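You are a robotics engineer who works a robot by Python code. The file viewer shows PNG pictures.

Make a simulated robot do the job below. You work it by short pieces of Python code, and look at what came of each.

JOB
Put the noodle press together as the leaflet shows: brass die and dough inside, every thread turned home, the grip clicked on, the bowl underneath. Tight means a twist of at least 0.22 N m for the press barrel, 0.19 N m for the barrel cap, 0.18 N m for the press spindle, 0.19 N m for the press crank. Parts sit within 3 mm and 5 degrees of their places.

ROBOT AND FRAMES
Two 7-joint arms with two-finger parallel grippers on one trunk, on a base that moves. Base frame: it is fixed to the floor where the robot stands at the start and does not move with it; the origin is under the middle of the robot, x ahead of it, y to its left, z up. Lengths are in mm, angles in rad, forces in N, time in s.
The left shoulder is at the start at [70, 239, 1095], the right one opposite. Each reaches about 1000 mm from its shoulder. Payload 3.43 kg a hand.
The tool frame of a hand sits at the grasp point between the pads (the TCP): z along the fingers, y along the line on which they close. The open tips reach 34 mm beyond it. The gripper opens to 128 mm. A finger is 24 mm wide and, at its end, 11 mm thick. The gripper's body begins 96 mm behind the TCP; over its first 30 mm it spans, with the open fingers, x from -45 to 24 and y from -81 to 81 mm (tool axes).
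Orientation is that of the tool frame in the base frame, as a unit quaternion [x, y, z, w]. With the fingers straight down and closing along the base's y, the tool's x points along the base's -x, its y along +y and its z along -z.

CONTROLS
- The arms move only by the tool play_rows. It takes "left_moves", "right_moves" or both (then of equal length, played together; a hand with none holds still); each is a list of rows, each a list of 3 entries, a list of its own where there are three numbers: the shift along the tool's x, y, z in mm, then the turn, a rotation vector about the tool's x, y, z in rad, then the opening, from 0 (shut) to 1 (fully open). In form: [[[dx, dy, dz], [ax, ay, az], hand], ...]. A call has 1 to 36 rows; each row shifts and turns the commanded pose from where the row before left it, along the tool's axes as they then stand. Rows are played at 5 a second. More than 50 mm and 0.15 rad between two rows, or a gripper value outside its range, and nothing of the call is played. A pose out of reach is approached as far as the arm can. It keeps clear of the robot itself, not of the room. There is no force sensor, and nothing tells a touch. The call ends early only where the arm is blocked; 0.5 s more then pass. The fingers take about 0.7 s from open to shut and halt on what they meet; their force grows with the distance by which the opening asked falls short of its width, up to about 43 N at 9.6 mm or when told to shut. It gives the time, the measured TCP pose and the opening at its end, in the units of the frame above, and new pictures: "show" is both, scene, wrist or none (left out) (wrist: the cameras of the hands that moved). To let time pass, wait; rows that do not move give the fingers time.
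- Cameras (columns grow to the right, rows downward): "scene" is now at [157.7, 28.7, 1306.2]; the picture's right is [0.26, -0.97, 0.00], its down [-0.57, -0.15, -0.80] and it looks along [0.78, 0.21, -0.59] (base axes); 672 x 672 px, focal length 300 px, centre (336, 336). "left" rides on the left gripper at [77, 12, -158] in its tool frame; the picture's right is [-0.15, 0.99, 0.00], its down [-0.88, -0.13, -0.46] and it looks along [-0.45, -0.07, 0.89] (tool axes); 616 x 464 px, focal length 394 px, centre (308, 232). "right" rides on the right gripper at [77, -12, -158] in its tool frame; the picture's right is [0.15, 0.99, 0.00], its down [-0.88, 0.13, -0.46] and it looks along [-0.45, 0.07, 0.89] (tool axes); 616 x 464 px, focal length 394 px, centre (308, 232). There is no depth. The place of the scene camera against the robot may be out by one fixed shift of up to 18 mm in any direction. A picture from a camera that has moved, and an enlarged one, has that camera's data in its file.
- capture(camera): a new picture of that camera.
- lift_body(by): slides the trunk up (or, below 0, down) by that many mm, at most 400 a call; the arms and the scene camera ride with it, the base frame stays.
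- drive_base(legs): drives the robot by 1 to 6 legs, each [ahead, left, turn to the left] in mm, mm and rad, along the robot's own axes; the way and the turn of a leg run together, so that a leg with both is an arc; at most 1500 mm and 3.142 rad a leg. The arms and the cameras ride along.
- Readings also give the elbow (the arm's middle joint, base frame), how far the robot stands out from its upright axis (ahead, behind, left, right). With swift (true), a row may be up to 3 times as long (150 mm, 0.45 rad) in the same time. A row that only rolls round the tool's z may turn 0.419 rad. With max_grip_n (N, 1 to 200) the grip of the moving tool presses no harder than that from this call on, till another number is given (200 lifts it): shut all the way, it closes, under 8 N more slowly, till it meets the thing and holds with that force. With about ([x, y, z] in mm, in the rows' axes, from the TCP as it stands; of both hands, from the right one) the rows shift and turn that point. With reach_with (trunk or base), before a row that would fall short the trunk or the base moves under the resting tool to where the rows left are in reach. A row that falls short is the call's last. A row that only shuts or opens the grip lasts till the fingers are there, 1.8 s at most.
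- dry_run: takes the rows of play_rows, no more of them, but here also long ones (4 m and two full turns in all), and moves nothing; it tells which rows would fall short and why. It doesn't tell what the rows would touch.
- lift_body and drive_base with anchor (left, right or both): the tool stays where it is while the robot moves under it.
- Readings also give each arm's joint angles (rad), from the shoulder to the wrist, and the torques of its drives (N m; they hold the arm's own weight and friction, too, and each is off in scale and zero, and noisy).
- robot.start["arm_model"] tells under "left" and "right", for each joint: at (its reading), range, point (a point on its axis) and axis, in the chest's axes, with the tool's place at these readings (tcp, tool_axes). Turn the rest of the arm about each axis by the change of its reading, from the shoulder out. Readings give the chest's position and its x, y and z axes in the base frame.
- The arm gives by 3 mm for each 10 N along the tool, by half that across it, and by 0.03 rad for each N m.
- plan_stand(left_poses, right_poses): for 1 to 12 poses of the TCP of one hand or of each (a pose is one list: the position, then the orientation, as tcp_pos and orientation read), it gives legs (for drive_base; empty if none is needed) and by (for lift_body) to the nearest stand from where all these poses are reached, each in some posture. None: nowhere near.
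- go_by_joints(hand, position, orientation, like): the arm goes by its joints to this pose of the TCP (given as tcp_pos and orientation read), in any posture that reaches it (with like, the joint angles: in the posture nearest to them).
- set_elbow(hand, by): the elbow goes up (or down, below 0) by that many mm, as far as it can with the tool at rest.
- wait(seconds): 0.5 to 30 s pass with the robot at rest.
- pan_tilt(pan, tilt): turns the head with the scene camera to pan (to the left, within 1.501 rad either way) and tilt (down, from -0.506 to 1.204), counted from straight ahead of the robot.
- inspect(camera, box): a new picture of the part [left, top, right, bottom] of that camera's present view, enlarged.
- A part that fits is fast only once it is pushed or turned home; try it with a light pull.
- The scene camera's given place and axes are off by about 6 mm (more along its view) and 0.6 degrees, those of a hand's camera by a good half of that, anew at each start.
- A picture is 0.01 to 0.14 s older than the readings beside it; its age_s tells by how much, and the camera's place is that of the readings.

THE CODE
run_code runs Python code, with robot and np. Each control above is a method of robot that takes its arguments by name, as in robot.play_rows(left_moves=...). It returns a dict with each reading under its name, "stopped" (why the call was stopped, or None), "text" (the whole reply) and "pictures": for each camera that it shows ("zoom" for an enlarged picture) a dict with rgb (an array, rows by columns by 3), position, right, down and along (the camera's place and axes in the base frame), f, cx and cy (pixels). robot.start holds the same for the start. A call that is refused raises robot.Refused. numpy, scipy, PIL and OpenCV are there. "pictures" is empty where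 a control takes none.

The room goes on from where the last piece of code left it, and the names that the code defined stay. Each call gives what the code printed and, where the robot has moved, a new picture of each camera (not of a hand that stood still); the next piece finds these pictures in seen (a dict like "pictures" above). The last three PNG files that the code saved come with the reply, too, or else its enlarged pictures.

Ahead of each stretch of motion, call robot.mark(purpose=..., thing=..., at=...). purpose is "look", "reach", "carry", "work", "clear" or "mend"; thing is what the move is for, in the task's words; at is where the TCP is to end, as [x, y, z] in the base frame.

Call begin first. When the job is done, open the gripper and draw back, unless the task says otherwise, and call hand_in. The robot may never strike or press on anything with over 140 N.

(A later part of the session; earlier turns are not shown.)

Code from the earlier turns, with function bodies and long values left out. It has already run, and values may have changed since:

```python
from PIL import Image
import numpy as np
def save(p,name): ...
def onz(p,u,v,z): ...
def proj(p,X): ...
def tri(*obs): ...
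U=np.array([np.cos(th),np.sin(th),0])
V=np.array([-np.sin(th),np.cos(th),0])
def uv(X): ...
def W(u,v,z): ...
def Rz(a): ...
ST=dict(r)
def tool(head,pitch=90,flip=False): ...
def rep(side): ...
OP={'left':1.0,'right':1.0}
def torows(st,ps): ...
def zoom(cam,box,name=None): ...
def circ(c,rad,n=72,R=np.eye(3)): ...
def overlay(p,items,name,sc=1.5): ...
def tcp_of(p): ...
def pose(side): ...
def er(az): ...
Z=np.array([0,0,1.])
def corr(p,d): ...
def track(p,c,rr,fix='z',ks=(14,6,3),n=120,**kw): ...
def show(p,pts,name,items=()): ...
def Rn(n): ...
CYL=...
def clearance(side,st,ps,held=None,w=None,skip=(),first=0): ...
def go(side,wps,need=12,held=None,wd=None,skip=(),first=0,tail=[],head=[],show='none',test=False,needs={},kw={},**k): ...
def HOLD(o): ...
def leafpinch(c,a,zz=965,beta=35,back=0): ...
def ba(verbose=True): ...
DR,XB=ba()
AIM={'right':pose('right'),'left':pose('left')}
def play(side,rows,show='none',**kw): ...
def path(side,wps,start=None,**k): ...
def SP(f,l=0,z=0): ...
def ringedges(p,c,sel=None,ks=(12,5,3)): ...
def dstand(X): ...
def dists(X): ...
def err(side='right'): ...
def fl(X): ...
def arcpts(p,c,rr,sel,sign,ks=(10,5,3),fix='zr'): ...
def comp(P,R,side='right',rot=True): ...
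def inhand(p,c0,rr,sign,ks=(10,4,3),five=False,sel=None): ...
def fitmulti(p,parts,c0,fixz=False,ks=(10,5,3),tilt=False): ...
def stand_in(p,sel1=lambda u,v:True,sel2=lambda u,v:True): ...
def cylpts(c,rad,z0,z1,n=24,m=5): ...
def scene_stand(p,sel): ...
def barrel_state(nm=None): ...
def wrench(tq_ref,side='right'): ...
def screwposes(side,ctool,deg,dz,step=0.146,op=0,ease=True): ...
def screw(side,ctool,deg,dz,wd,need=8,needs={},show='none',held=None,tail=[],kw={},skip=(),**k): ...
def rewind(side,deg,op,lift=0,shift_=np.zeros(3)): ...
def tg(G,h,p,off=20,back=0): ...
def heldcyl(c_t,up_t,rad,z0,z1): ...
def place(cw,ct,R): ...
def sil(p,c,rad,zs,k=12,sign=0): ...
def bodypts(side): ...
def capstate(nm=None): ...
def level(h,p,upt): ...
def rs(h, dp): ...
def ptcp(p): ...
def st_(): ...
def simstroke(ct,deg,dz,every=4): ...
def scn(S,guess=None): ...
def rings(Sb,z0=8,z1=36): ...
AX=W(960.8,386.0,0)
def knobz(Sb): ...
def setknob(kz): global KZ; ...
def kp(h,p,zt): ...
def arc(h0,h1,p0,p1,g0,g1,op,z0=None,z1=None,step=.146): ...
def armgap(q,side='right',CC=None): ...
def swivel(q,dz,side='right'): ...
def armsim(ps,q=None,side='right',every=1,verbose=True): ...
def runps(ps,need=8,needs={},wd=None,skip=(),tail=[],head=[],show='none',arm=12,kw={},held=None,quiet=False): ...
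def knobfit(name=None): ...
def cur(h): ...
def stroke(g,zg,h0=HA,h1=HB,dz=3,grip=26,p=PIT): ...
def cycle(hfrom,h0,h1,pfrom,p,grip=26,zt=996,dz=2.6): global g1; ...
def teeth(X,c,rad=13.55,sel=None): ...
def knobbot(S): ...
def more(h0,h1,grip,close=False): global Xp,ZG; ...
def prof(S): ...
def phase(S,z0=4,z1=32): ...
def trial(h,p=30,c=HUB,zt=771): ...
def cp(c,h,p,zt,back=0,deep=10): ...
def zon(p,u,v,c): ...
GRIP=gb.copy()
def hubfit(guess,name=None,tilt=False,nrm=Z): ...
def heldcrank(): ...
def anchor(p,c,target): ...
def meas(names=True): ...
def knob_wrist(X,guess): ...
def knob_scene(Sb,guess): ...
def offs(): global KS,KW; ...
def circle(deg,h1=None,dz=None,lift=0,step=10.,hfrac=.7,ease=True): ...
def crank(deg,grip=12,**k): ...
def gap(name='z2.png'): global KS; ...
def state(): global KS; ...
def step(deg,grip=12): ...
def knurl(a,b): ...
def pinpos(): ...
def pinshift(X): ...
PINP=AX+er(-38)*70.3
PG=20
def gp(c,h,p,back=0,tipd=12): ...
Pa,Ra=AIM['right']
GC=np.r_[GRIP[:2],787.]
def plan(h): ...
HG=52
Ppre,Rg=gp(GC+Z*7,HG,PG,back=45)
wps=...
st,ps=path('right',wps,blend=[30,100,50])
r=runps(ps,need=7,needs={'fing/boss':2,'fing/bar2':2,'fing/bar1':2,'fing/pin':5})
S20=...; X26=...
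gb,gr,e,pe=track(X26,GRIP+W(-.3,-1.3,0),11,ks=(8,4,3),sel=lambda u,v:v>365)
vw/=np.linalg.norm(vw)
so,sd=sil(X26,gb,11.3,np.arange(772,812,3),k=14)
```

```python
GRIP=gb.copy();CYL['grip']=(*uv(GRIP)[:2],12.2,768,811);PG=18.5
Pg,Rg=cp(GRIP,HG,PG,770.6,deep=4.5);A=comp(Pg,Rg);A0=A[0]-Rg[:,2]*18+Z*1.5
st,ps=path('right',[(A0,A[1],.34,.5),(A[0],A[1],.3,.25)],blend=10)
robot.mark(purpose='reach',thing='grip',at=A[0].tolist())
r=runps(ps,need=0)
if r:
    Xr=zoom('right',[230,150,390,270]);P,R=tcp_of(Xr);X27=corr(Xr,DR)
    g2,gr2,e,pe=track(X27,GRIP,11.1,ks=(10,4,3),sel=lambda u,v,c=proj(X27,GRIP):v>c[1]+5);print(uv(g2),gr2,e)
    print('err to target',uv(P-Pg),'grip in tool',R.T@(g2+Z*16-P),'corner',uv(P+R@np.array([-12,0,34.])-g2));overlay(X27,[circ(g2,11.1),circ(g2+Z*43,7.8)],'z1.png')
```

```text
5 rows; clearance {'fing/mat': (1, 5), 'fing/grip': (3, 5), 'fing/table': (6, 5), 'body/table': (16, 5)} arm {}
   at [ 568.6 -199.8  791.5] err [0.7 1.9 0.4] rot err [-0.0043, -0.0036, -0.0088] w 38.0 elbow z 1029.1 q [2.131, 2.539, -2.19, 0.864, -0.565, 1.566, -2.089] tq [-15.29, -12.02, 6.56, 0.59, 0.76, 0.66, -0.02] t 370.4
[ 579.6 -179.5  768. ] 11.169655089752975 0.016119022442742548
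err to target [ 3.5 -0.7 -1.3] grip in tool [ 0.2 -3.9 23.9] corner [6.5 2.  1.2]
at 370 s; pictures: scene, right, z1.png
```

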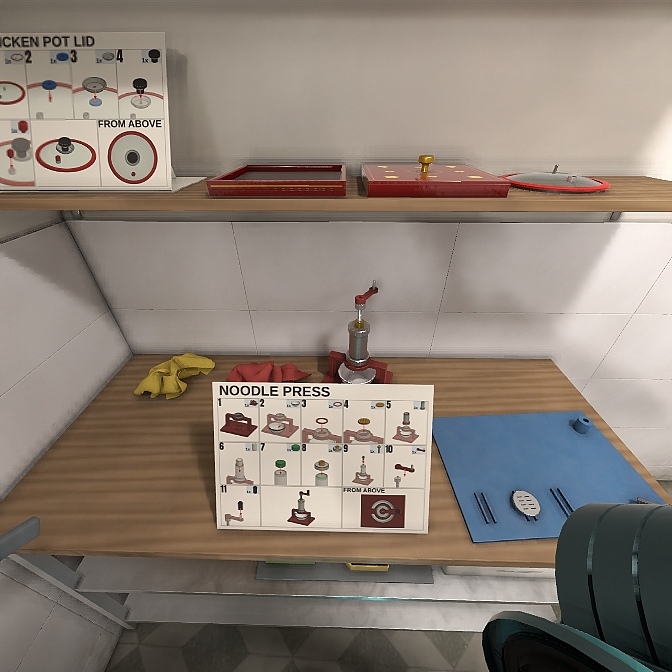

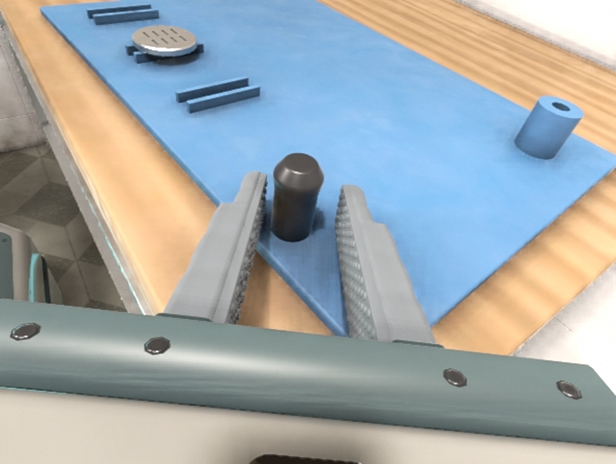

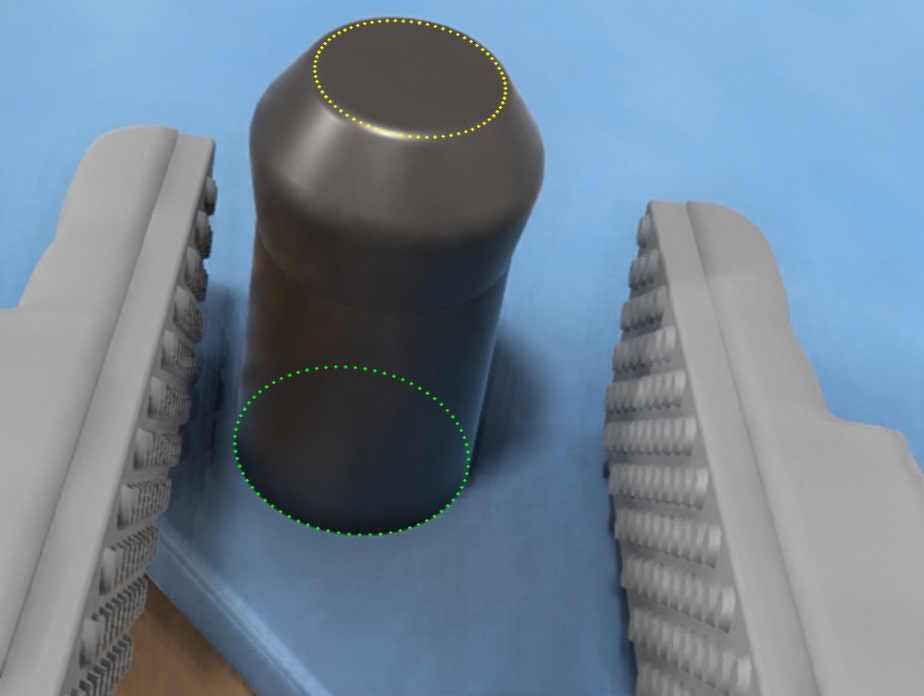

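```python
Pa,Ra=AIM['right'];dv=Ra.T@(Ra[:,1]*-3.6+Z*1.2)
robot.mark(purpose='reach',thing='grip',at=(Pa+Ra@dv).tolist())
r=play('right',[[dv.tolist(),[0,0,0],.25],HOLD(.23),HOLD(0)],max_grip_n=200);rep('right')
Xr=zoom('right',[230,135,390,255]);P,R=tcp_of(Xr);X28=corr(Xr,DR);save(X28,'z1.png')
```

```text
right uvz [ 564.8 -197.2  792.4] tool z [0.5851, 0.7448, -0.3209] xhead -128.9 w 21.0 elbow [ 251.2 -134.6 1033.6] 
   q [2.121, 2.55, -2.187, 0.885, -0.565, 1.559, -2.086] tq [-16.74, -12.08, 7.07, 1.36, 0.93, 0.63, 0.07] t 371.5
at 372 s; pictures: scene, right, z1.png
```

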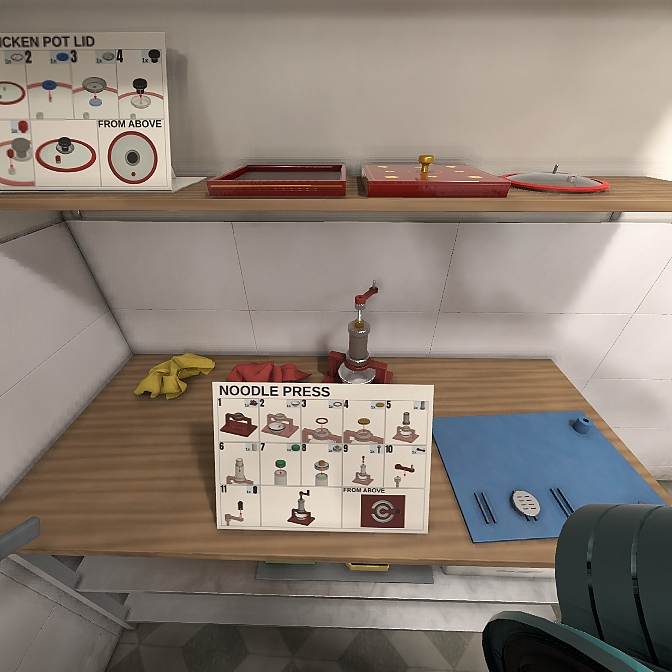

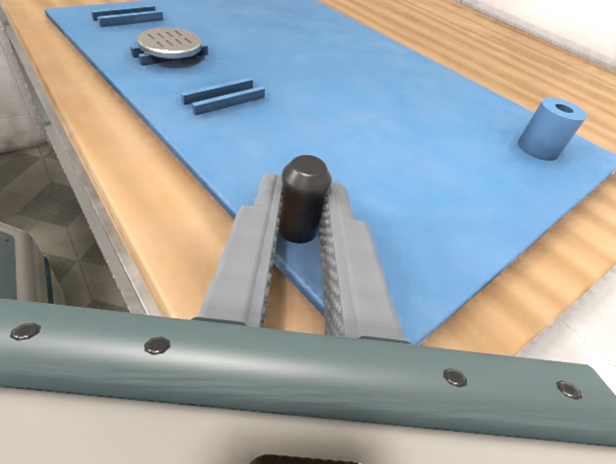

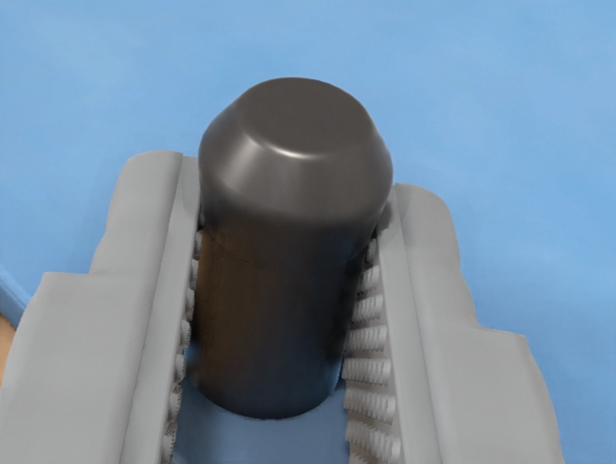

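```python
g3,_,e,pe=track(X28,g2,11.15,fix='zr',ks=(10,4,3),sel=lambda u,v:v>385 and 205<u<335)
t3,_,e2,pt3=track(X28,g3+Z*43,7.9,fix='zr',ks=(8,4,3),sel=lambda u,v:v<100);print(uv(g3),uv(t3-g3),e,e2)
GBT=R.T@(g3-P);UPG=R.T@Z;print(GBT,UPG.round(4).tolist())
Sb=dict(S20);Sb['position']=S20['position']+W(.5,10,0)
hs,_,e4,ph=track(Sb,onz(Sb,307,333,1070.5),4.45,fix='zr',ks=(6,3))
bs,_,e5,pb=track(Sb,onz(Sb,503,207,1065.7),12.1,fix='zr',ks=(8,4,3),sel=lambda u,v:abs(u-505)>28 and not(u<520 and v>215))
print('hub',uv(hs),'boss-hub',uv(bs-hs),np.linalg.norm((bs-hs)[:2]),np.degrees(np.arctan2((bs-hs)@V,(bs-hs)@U)),zon(Sb,512,76,bs))
azp=np.degrees(np.arctan2((bs-hs)@V,(bs-hs)@U))
dv_=(bs-hs)@V/1.02;du_=np.sqrt(70.3**2-dv_**2);PINP=AX+W(du_,dv_,0);print(uv(PINP))
CYL.pop('grip');CYL['pin']=(*uv(PINP)[:2],4,1056,1087);CYL['boss']=(*uv(PINP)[:2],12,1052,1061.5)
for i,t in enumerate((.3,.5,.7)): CYL['bar%d'%i]=(*uv(AX+(PINP-AX)*t)[:2],9,1052,1061.5)
HGR=heldcyl(GBT,UPG,12.2,0,43)
hP=68;Rp=level(hP,PG,UPG);Ph,_=place(PINP+Z*(1087+7),GBT,Rp)
R2=level(hP-3,PG,UPG);P2,_=place(PINP+W(-18,-40,1087+16),GBT,R2)
Pa,Ra=AIM['right']
wps=[(Pa+W(10,12,70),Ra,0,.7),(W(760,-90,1030),level(56,PG,UPG),0),(P2,R2,0),(Ph,Rp,0,.35)]
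st,ps=path('right',wps,blend=[40,110,25]);armsim(ps,every=4)
robot.mark(purpose='carry',thing='grip',at=Ph.tolist())
r=runps(ps,need=9,needs={'held/pin':6,'held/mat':-1,'fing/mat':0,'held/table':0,'fing/table':0},held=HGR,wd=21)
if r:
    Xr=zoom('right',[220,140,380,320]);P,R=tcp_of(Xr);X29=corr(Xr,DR);save(X29,'z1.png');S22=zoom('scene',[352,255,402,305],'z2.png')
```

```text
[ 579.1 -179.   768. ] [ 0.3  0.3 43. ] 0.043925072447850155 0.05589378534771372
[-15.6   0.   29.8] [0.9471, -0.004, -0.3209]
hub [ 961.6  385.5 1070.5] boss-hub [ 59.2 -39.   -4.8] 70.9219652495321 -33.389784006661564 (array([ 940.1,  527.7, 1091.6]), 0.20516565374214654)
[1019.8  347.7    0. ]
0 [2.07, 2.54, -2.21, 0.93, -0.51, 1.53, -2.08] e0.000 elb [ 248. -143. 1047.] wr [ 430. -374.  881.] {}
4 [1.81, 2.48, -2.11, 1.31, -0.34, 1.28, -1.92] e0.000 elb [ 242. -172. 1132.] wr [ 503. -335.  993.] {}
8 [1.68, 2.3, -1.92, 1.5, -0.29, 1.06, -1.7] e0.000 elb [ 313. -187. 1185.] wr [ 629. -264. 1093.] {}
12 [1.61, 2.07, -1.81, 1.66, -0.3, 0.79, -1.53] e0.000 elb [ 408. -180. 1212.] wr [ 737. -137. 1143.] {}
16 [1.53, 1.77, -1.66, 1.64, -0.39, 0.6, -1.32] e0.000 elb [ 531. -133. 1226.] wr [ 837.    1. 1181.] {}
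20 [1.51, 1.5, -1.58, 1.48, -0.49, 0.59, -1.19] e0.000 elb [ 622.  -64. 1222.] wr [ 914.  103. 1198.] {'shelf': 56}
22 [1.5, 1.46, -1.58, 1.44, -0.47, 0.61, -1.22] e0.000 elb [ 636.  -50. 1221.] wr [ 928.  119. 1194.] {'shelf': 59}
23 rows; clearance {'held/mat': (5, 1), 'fing/mat': (7, 1), 'held/pin': (9, 22), 'held/table': (10, 1), 'fing/table': (12, 1), 'fing/pin': (12, 23), 'body/shelf': (18, 20)} arm {}
   at [1012.4  327.4 1118.6] err [1.3 1.2 0.2] rot err [-0.0066, -0.0028, -0.011] w 21.0 elbow z 1221.8 q [1.491, 1.473, -1.566, 1.47, -0.496, 0.586, -1.192] tq [12.27, 1.01, 11.14, -0.62, 0.42, -0.39, -0.01] t 376.7
at 377 s; pictures: scene, right, z1.png, z2.png
```

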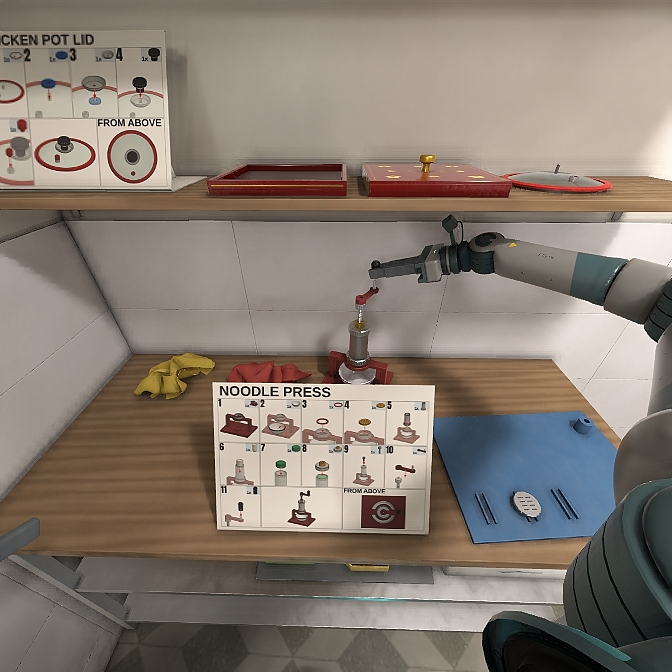

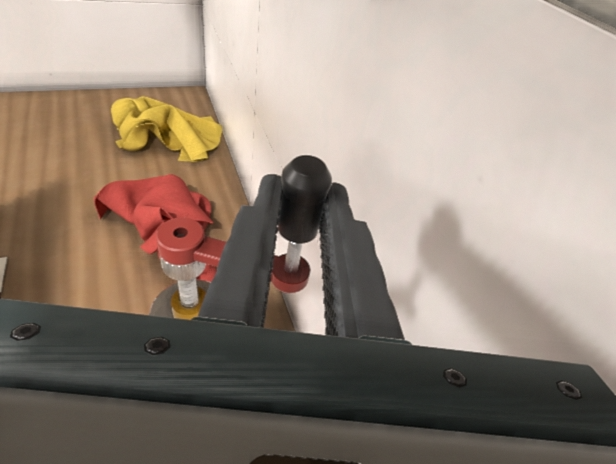

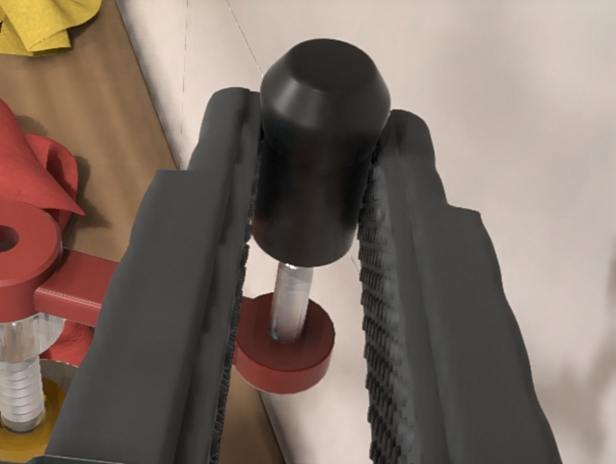

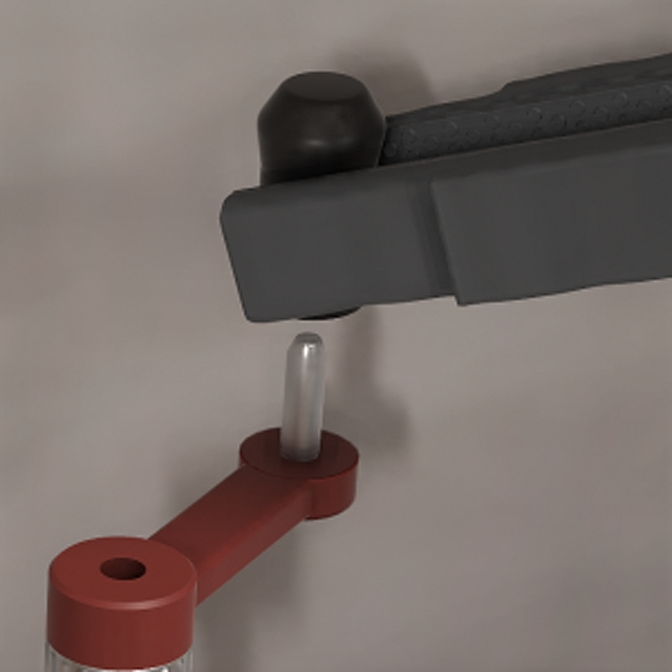

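```python
B=PINP+Z*1061.5;BW=onz(X29,286,335,1061.5);BS=None
def goffs(first=False):
    global BW,BS
    Xr=zoom('right',[220,140,380,320]);P,R=tcp_of(Xr);X=corr(Xr,DR);S=zoom('scene',[352,255,402,305]);Sb=dict(S);Sb['position']=S['position']+W(.5,10,-4.2)
    if BS is None: BS=onz(Sb,300,453,1061.5)
    cw=proj(X,BW);cs=proj(Sb,BS);up=R@UPG
    BW,_,e1,p1=fitmulti(X,[(0,11.95,0,lambda u,v:u>cw[0]+22 and v<cw[1]+5),(-9.3,11.95,0,lambda u,v:v>cw[1]+32)],BW,fixz=True,ks=(10,4,3))
    BS,_,e2,p2=fitmulti(Sb,[(0,12.1,0,lambda u,v:abs(u-cs[0])>28 and v<cs[1]+5),(-9.4,12.1,0,lambda u,v:v>cs[1]+45 and u>cs[0]+5)],BS,fixz=True,ks=(10,4,3))
    gt,_,e3,p3=fitmulti(X,[(0,7.9,0,lambda u,v,c=proj(X,P+R@GBT+up*43):v<c[1]-12)],P+R@GBT+up*43,fixz=True,ks=(8,4,3))
    gbw,_,e5,p5=fitmulti(X,[(0,11.15,0,lambda u,v,c=proj(X,P+R@GBT):v>c[1]+15)],P+R@GBT,fixz=True,ks=(8,4,3))
    g0=BS+(gt-BW);c0=proj(Sb,g0)
    gs,_,e4,p4=fitmulti(Sb,[(0,8.0,0,lambda u,v:v<c0[1]-4),(-8,12.4,0,lambda u,v:abs(u-c0[0])>56 and v<c0[1]+48)],g0,fixz=True,ks=(14,5,3))
    Hh,e=tri((anchor(X,BW,B),*proj(X,gt)),(anchor(Sb,BS,B),*proj(Sb,gs)));d=Hh-up*43-B
    print('grip bottom - boss top',uv(d),e,'wrist only',uv(gbw-BW),'fits',np.round([e1,e2,e3,e4,e5],2).tolist(),'in hand: bottom',R.T@(gbw-P)-GBT,'top',R.T@(gt-P)-GBT-UPG*43,'up',uv(up).round(4).tolist(),'BW',uv(BW),'BS',uv(BS))
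    show(X,np.vstack([p1,p3,p5]),'z1.png');show(Sb,np.vstack([p2,p4]),'z2.png');return d
d=goffs()
```

```text
grip bottom - boss top [ 0.4  0.3 34.3] [0.7 0.7] wrist only [ 0.7  1.5 32.6] fits [0.11, 0.09, 0.06, 0.08, 0.02] in hand: bottom [ 0.  -0.   0.1] top [0.1 0.1 0.2] up [-0.0027, 0.0066, 1.0] BW [1020.7  347.3 1061.5] BS [1020.7  346.6 1061.5]
at 377 s; pictures: z1.png, z2.png
```

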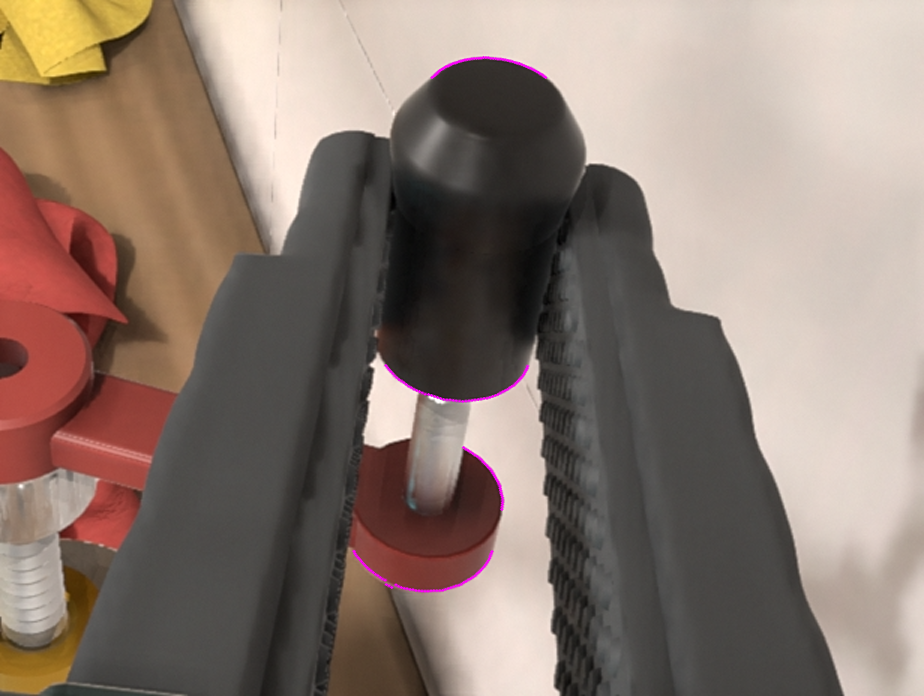

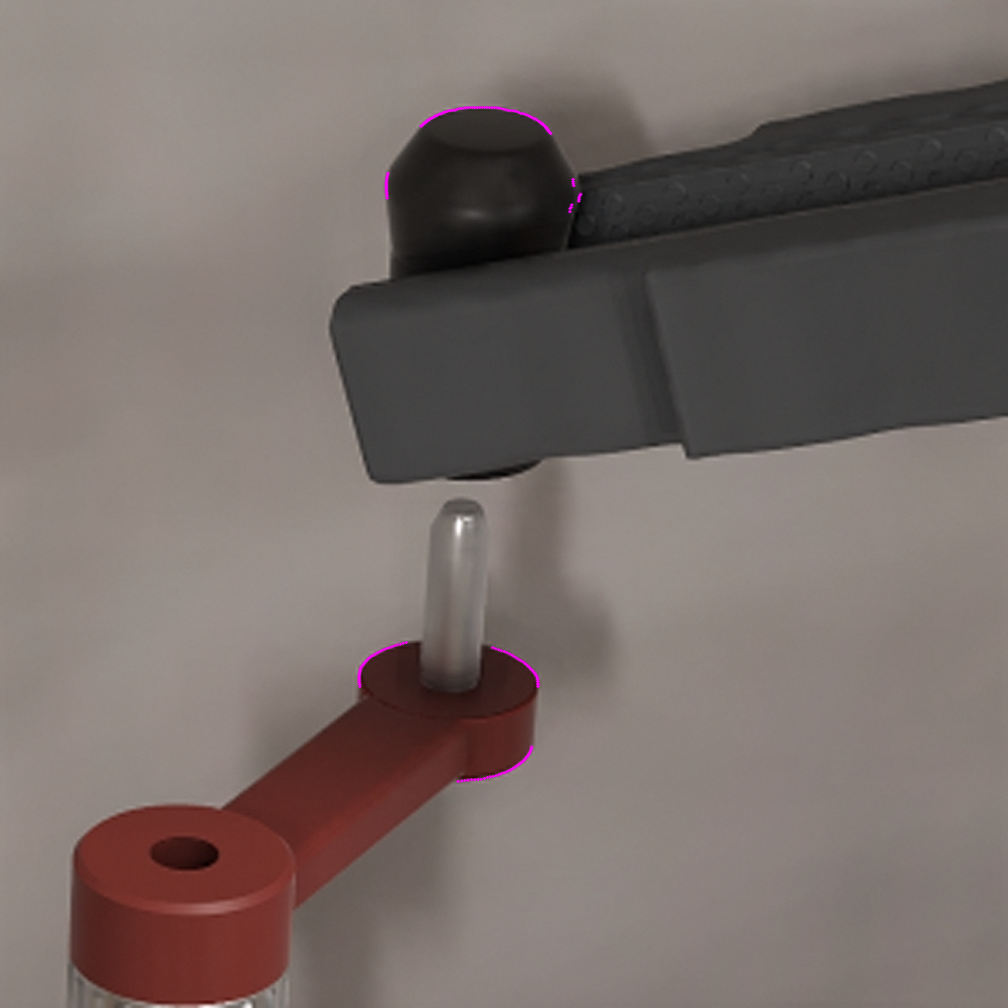

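```python
TQ0=np.array(ST['right_joint torques']);Pa,Ra=AIM['right'];P,R=pose('right');M=Rn(R@UPG).T
cb=Pa+Ra@GBT-W(.5,.7,14);Rn_=M@Ra
st,ps=path('right',[(cb-Rn_@GBT,Rn_,0,.1)])
robot.mark(purpose='carry',thing='grip',at=ps[-1][0].tolist())
r=runps(ps,need=5,wd=21);d=goffs();wrench(TQ0)
```

```text
5 rows; clearance {'fing/pin': (7, 4)} arm {}
   at [1012.2  325.6 1104.7] err [1.5 0.3 0.4] rot err [-0.0029, -0.0042, -0.0103] w 21.0 elbow z 1217.8 q [1.447, 1.473, -1.56, 1.466, -0.422, 0.571, -1.269] tq [13.13, 4.16, 11.59, -0.34, 0.32, -0.39, 0.08] t 378.7
grip bottom - boss top [-0.2 -0.6 19.6] [0.3 0.3] wrist only [-0.2 -0.4 18.9] fits [0.07, 0.1, 0.05, 0.08, 0.07] in hand: bottom [-0. -0. -0.] top [0.1 0.1 0.3] up [-0.0016, -0.0037, 1.0] BW [1021.3  347.6 1061.5] BS [1020.7  346.6 1061.5]
   hand exerts F [-3.5 -3.3  2. ] M [-0.26, 0.03, -0.44]
at 379 s; pictures: scene, right, z1.png, z2.png
```

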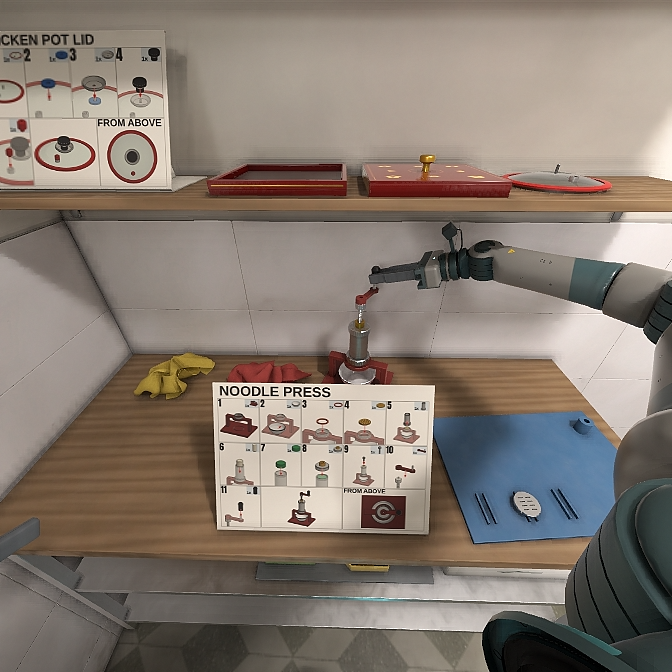

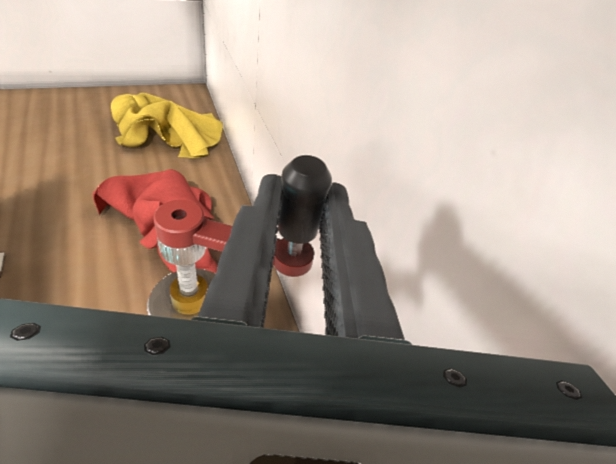

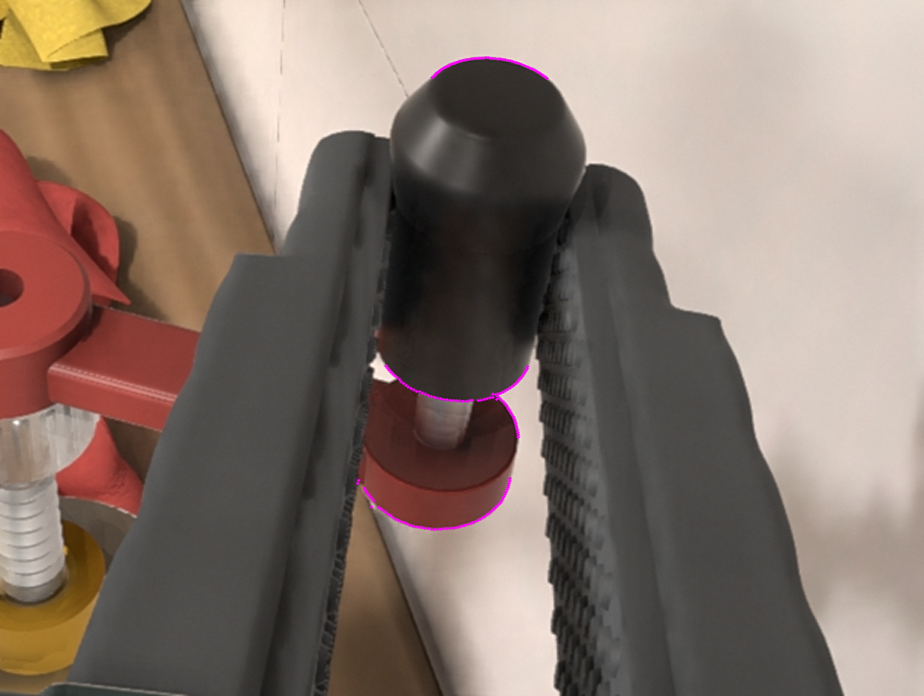

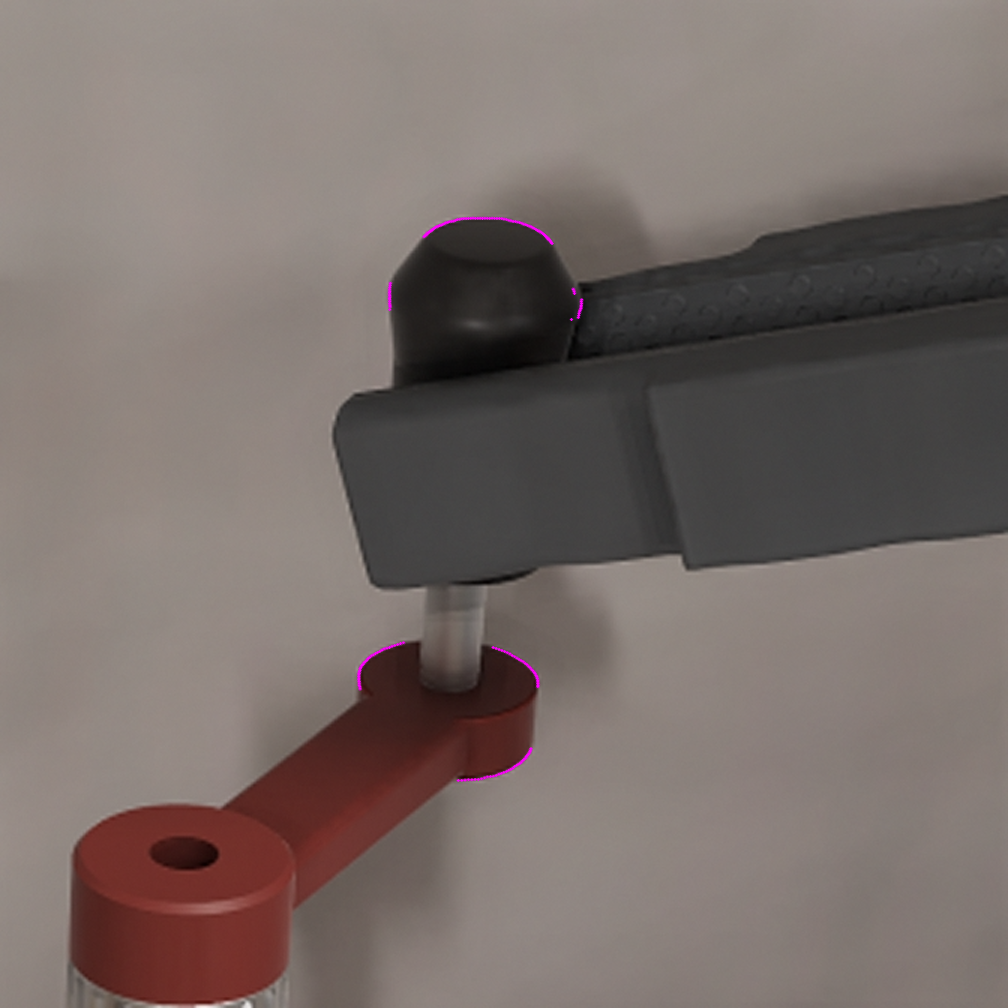

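```python
TQ0=np.array(ST['right_joint torques']);Pa,Ra=AIM['right']
st,ps=path('right',[(Pa-W(0,-.3,21),Ra,0,.1)])
robot.mark(purpose='work',thing='grip',at=ps[-1][0].tolist())
r=runps(ps,need=5,wd=21,skip=('boss','bar1','bar2','bar0'));wrench(TQ0)
try: d=goffs()
except Exception as ex: print(ex)
S23=zoom('scene',[352,260,397,305],'z3.png')
```

```text
7 rows; clearance {'fing/pin': (6, 7)} arm {}
   at [1013.5  326.9 1086.3] err [2.8 1.2 3. ] rot err [-0.001, -0.0086, -0.0101] w 21.0 elbow z 1212.6 q [1.393, 1.464, -1.553, 1.452, -0.347, 0.557, -1.358] tq [9.45, 4.61, 8.8, -1.56, -0.07, -0.07, 0.0] t 380.4
   hand exerts F [ 0.3 -2.3 -5.1] M [0.37, -0.09, 0.35]
grip bottom - boss top [0.1 0.  0.5] [0.1 0.1] wrist only [-0.5 -1.6  0.5] fits [0.04, 0.04, 0.03, 0.09, 0.1] in hand: bottom [-0.4  0.2 -1.2] top [0.1 0.1 0.3] up [-0.0059, -0.0056, 1.0] BW [1022.7  348.8 1061.5] BS [1021.2  346.6 1061.5]
at 380 s; pictures: scene, right, z1.png, z2.png, z3.png
```

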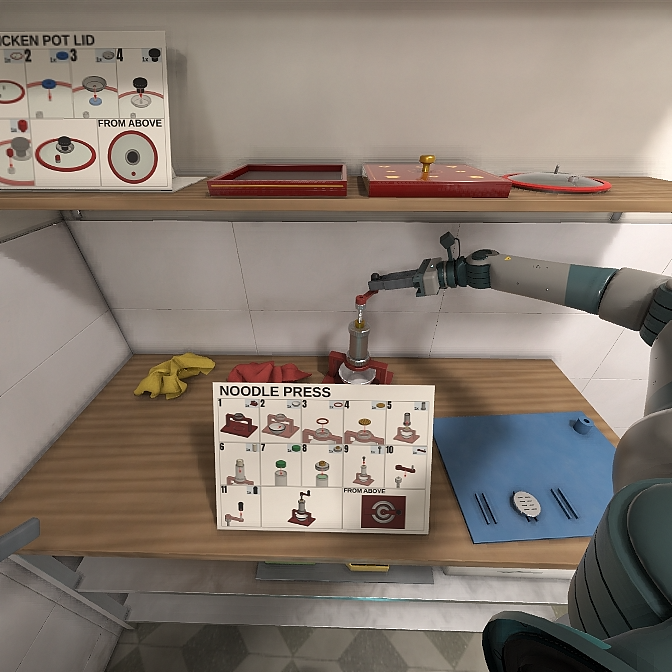

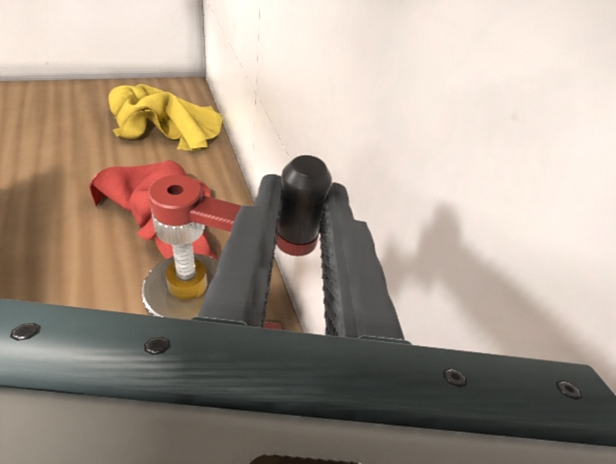

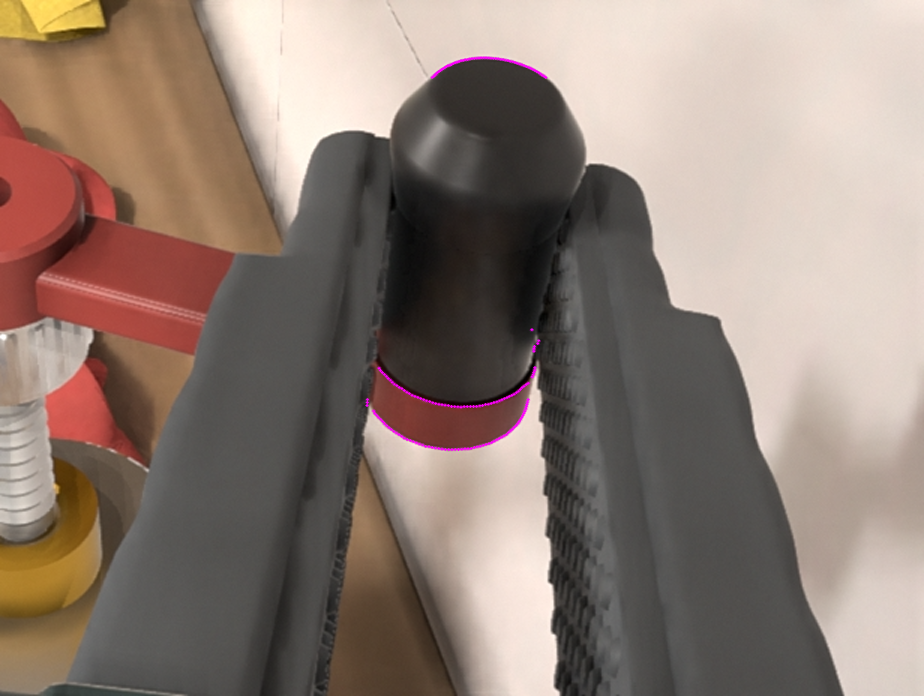

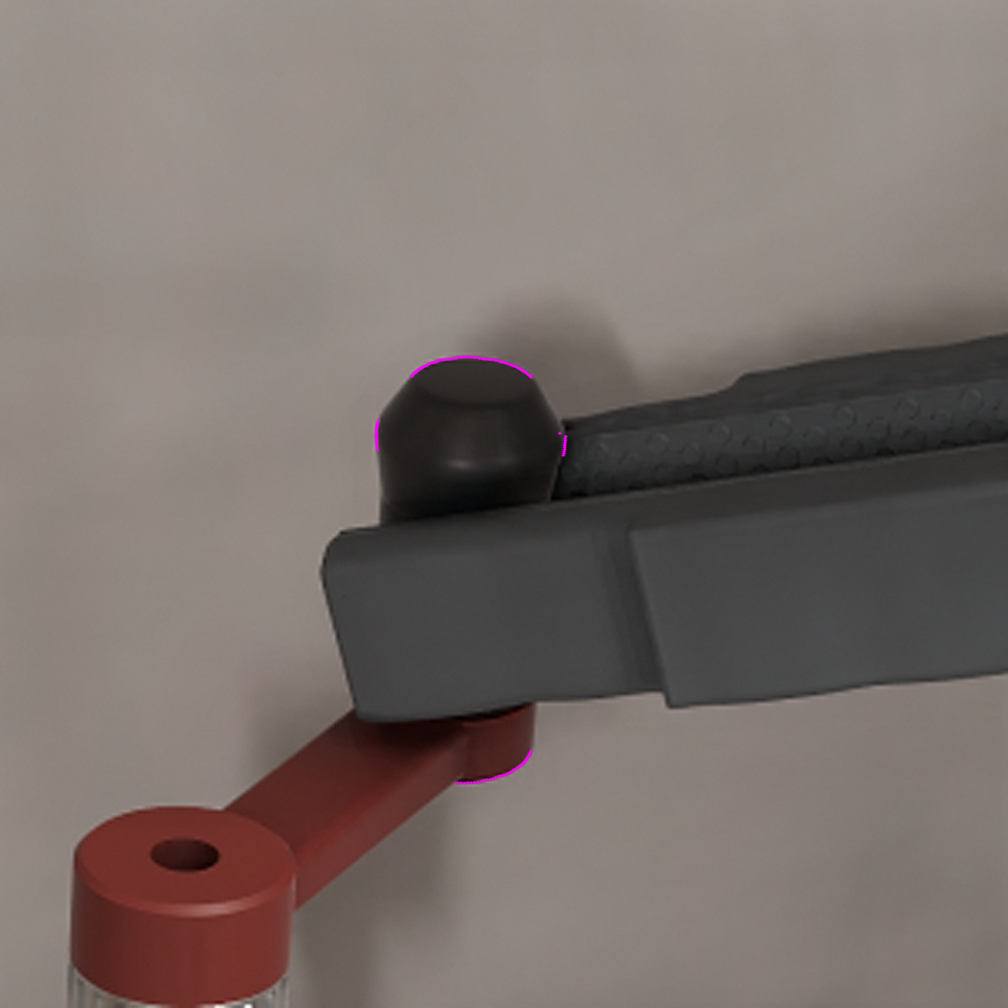

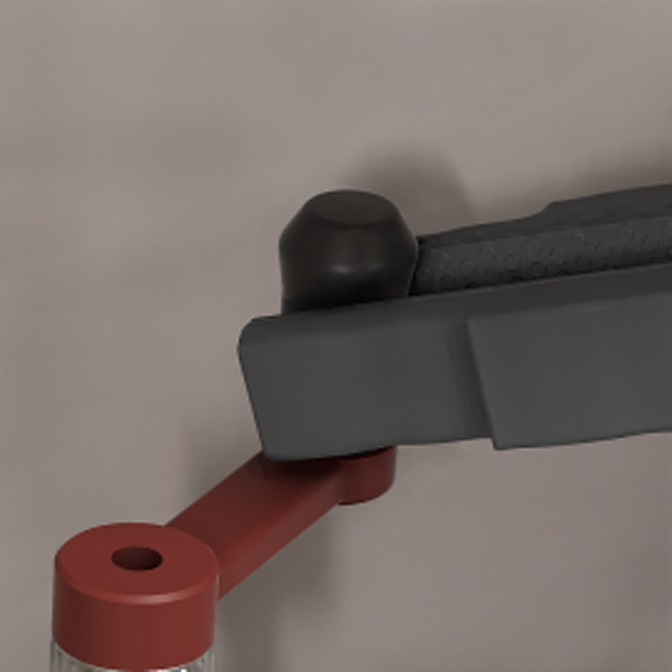

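```python
XA=zoom('right',[262,205,342,265]);Pa,Ra=AIM['right']
st,ps=path('right',[(Pa-W(0.5,0.3,4.5),Ra,0,.06)])
robot.mark(purpose='work',thing='grip',at=ps[-1][0].tolist())
r=runps(ps,need=5,wd=21,skip=('boss','bar1','bar2','bar0'));wrench(TQ0)
d=goffs()
XB=zoom('right',[262,205,342,265]);Image.fromarray(np.hstack([XA['rgb'],XB['rgb']])).save('z3.png')
```

```text
4 rows; clearance {'fing/pin': (6, 4)} arm {}
   at [1011.5  326.8 1085.5] err [1.3 1.5 6.7] rot err [-0.0008, -0.0066, -0.0125] w 21.0 elbow z 1212.6 q [1.388, 1.464, -1.552, 1.454, -0.342, 0.553, -1.361] tq [6.43, 3.23, 5.76, -0.32, -0.53, 0.54, 0.02] t 381.3
   hand exerts F [ -1.4  -0.7 -10.3] M [0.43, -0.12, 0.26]
grip bottom - boss top [ 0.1 -0.1  0.4] [0.2 0.2] wrist only [-0.1 -1.  -0.3] fits [0.04, 0.01, 0.05, 0.08, 0.12] in hand: bottom [-0.4  0.3 -1.1] top [0.1 0.1 0.3] up [-0.0039, -0.0058, 1.0] BW [1020.4  348.2 1061.5] BS [1021.2  346.6 1061.5]
at 381 s; pictures: scene, z1.png, z2.png, z3.png
```

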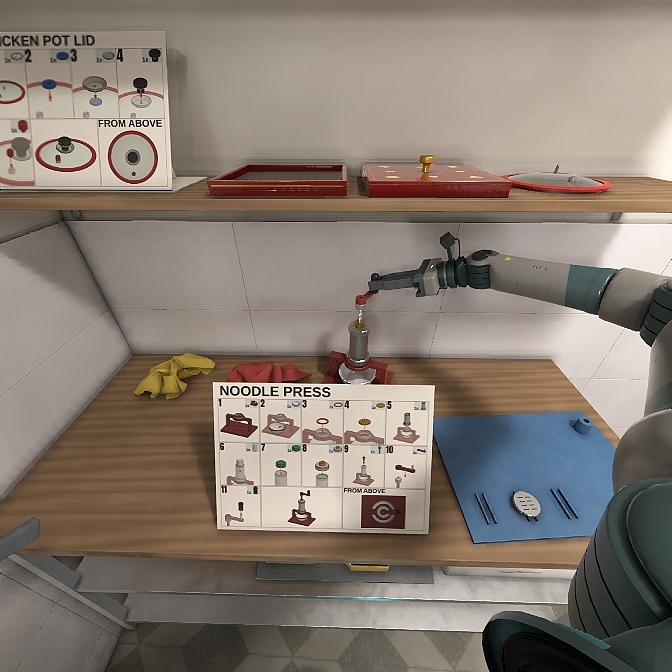

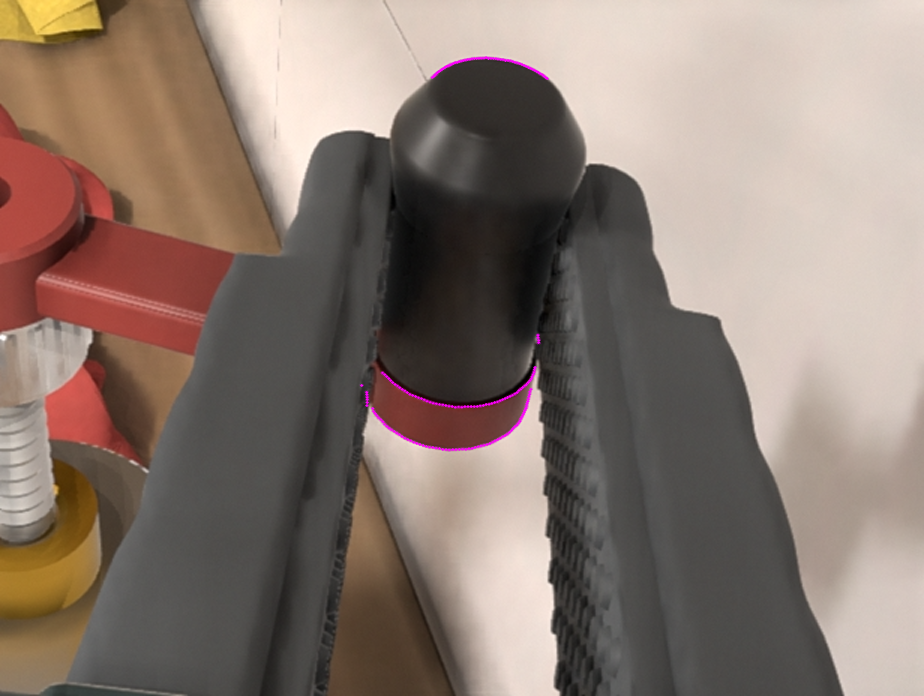

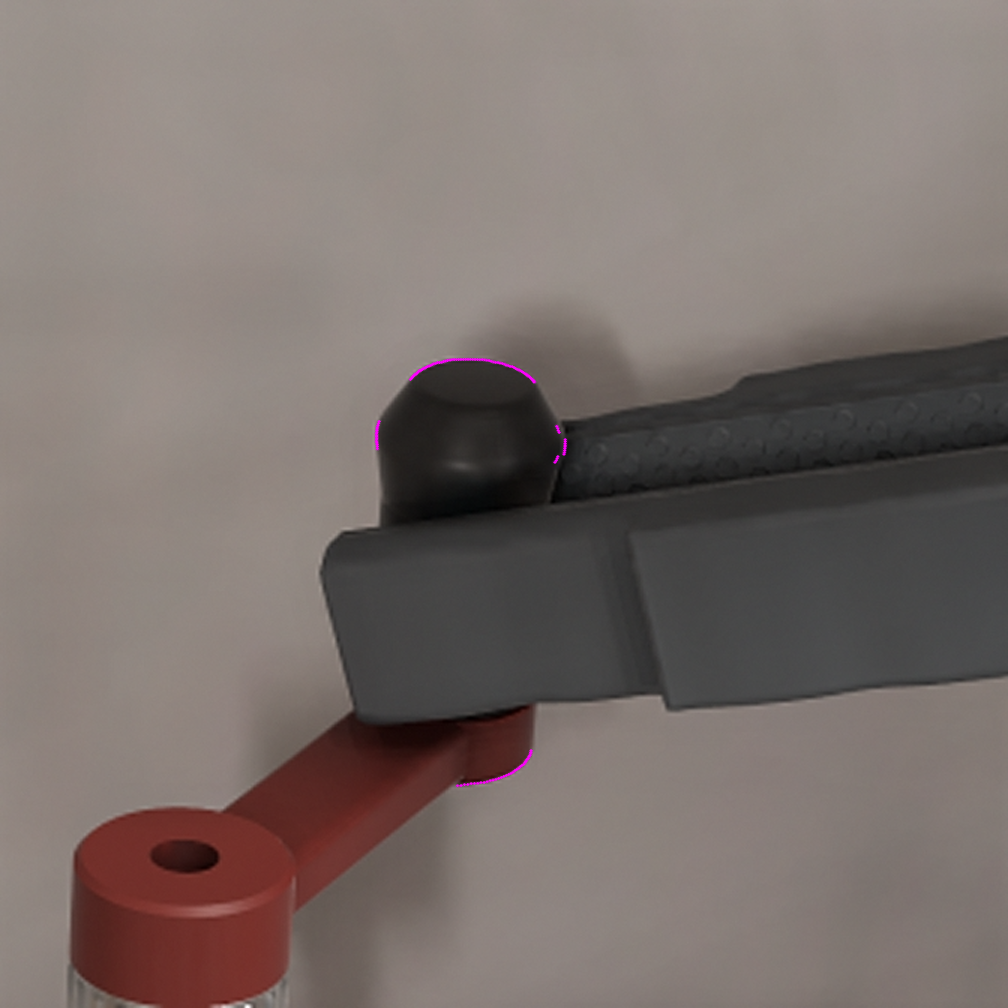

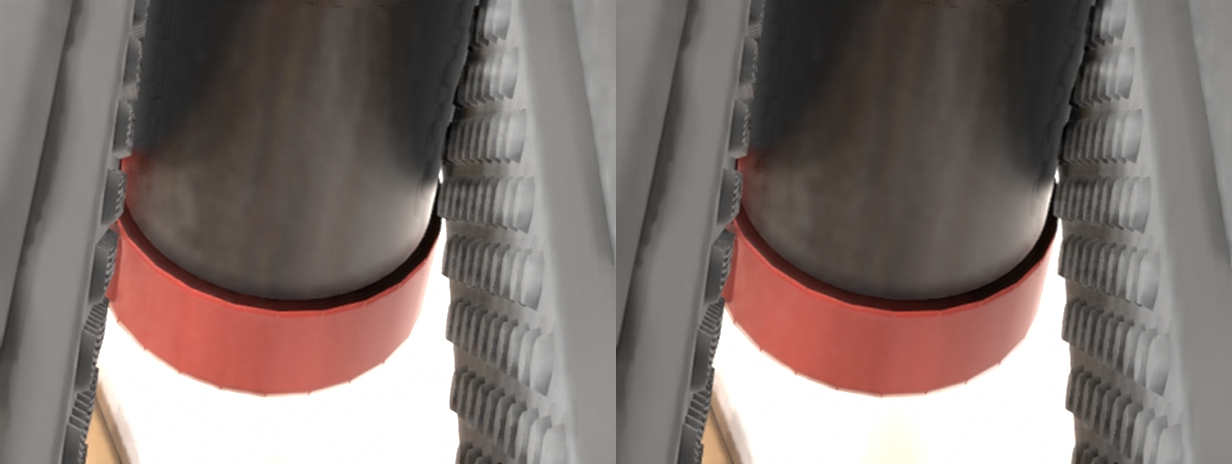

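```python
Pa,Ra=AIM['right'];up=Ra.T@Z
robot.mark(purpose='work',thing='grip',at=(Pa+Z*14).tolist())
rows=[[(up*3).tolist(),[0,0,0],0],[(up*3).tolist(),[0,0,0],0]]+[[(up*2).tolist(),[0,0,0],0]]*4
r=play('right',rows,max_grip_n=5);rep('right');print('err',uv(err()));wrench(TQ0)
XC=zoom('right',[262,205,342,265]);Image.fromarray(np.hstack([XB['rgb'],XC['rgb']])).save('z3.png')
S24=zoom('scene',[352,260,397,305]);Image.fromarray(np.hstack([S23['rgb'],S24['rgb']])).save('z2.png')
```

```text
right uvz [1011.7  326.6 1094.1] tool z [0.3584, 0.8779, -0.3174] xhead -112.7 w 21.2 elbow [ 633.   -49.6 1213.6] 
   q [1.41, 1.47, -1.546, 1.459, -0.387, 0.569, -1.312] tq [12.89, 5.04, 12.38, 0.08, 0.48, 0.09, 0.08] t 383.0
err [1.5 1.3 1.3]
   hand exerts F [-2.9 -1.7  1.7] M [0.0, 0.02, 0.06]
at 383 s; pictures: scene, right, z3.png, z2.png
```

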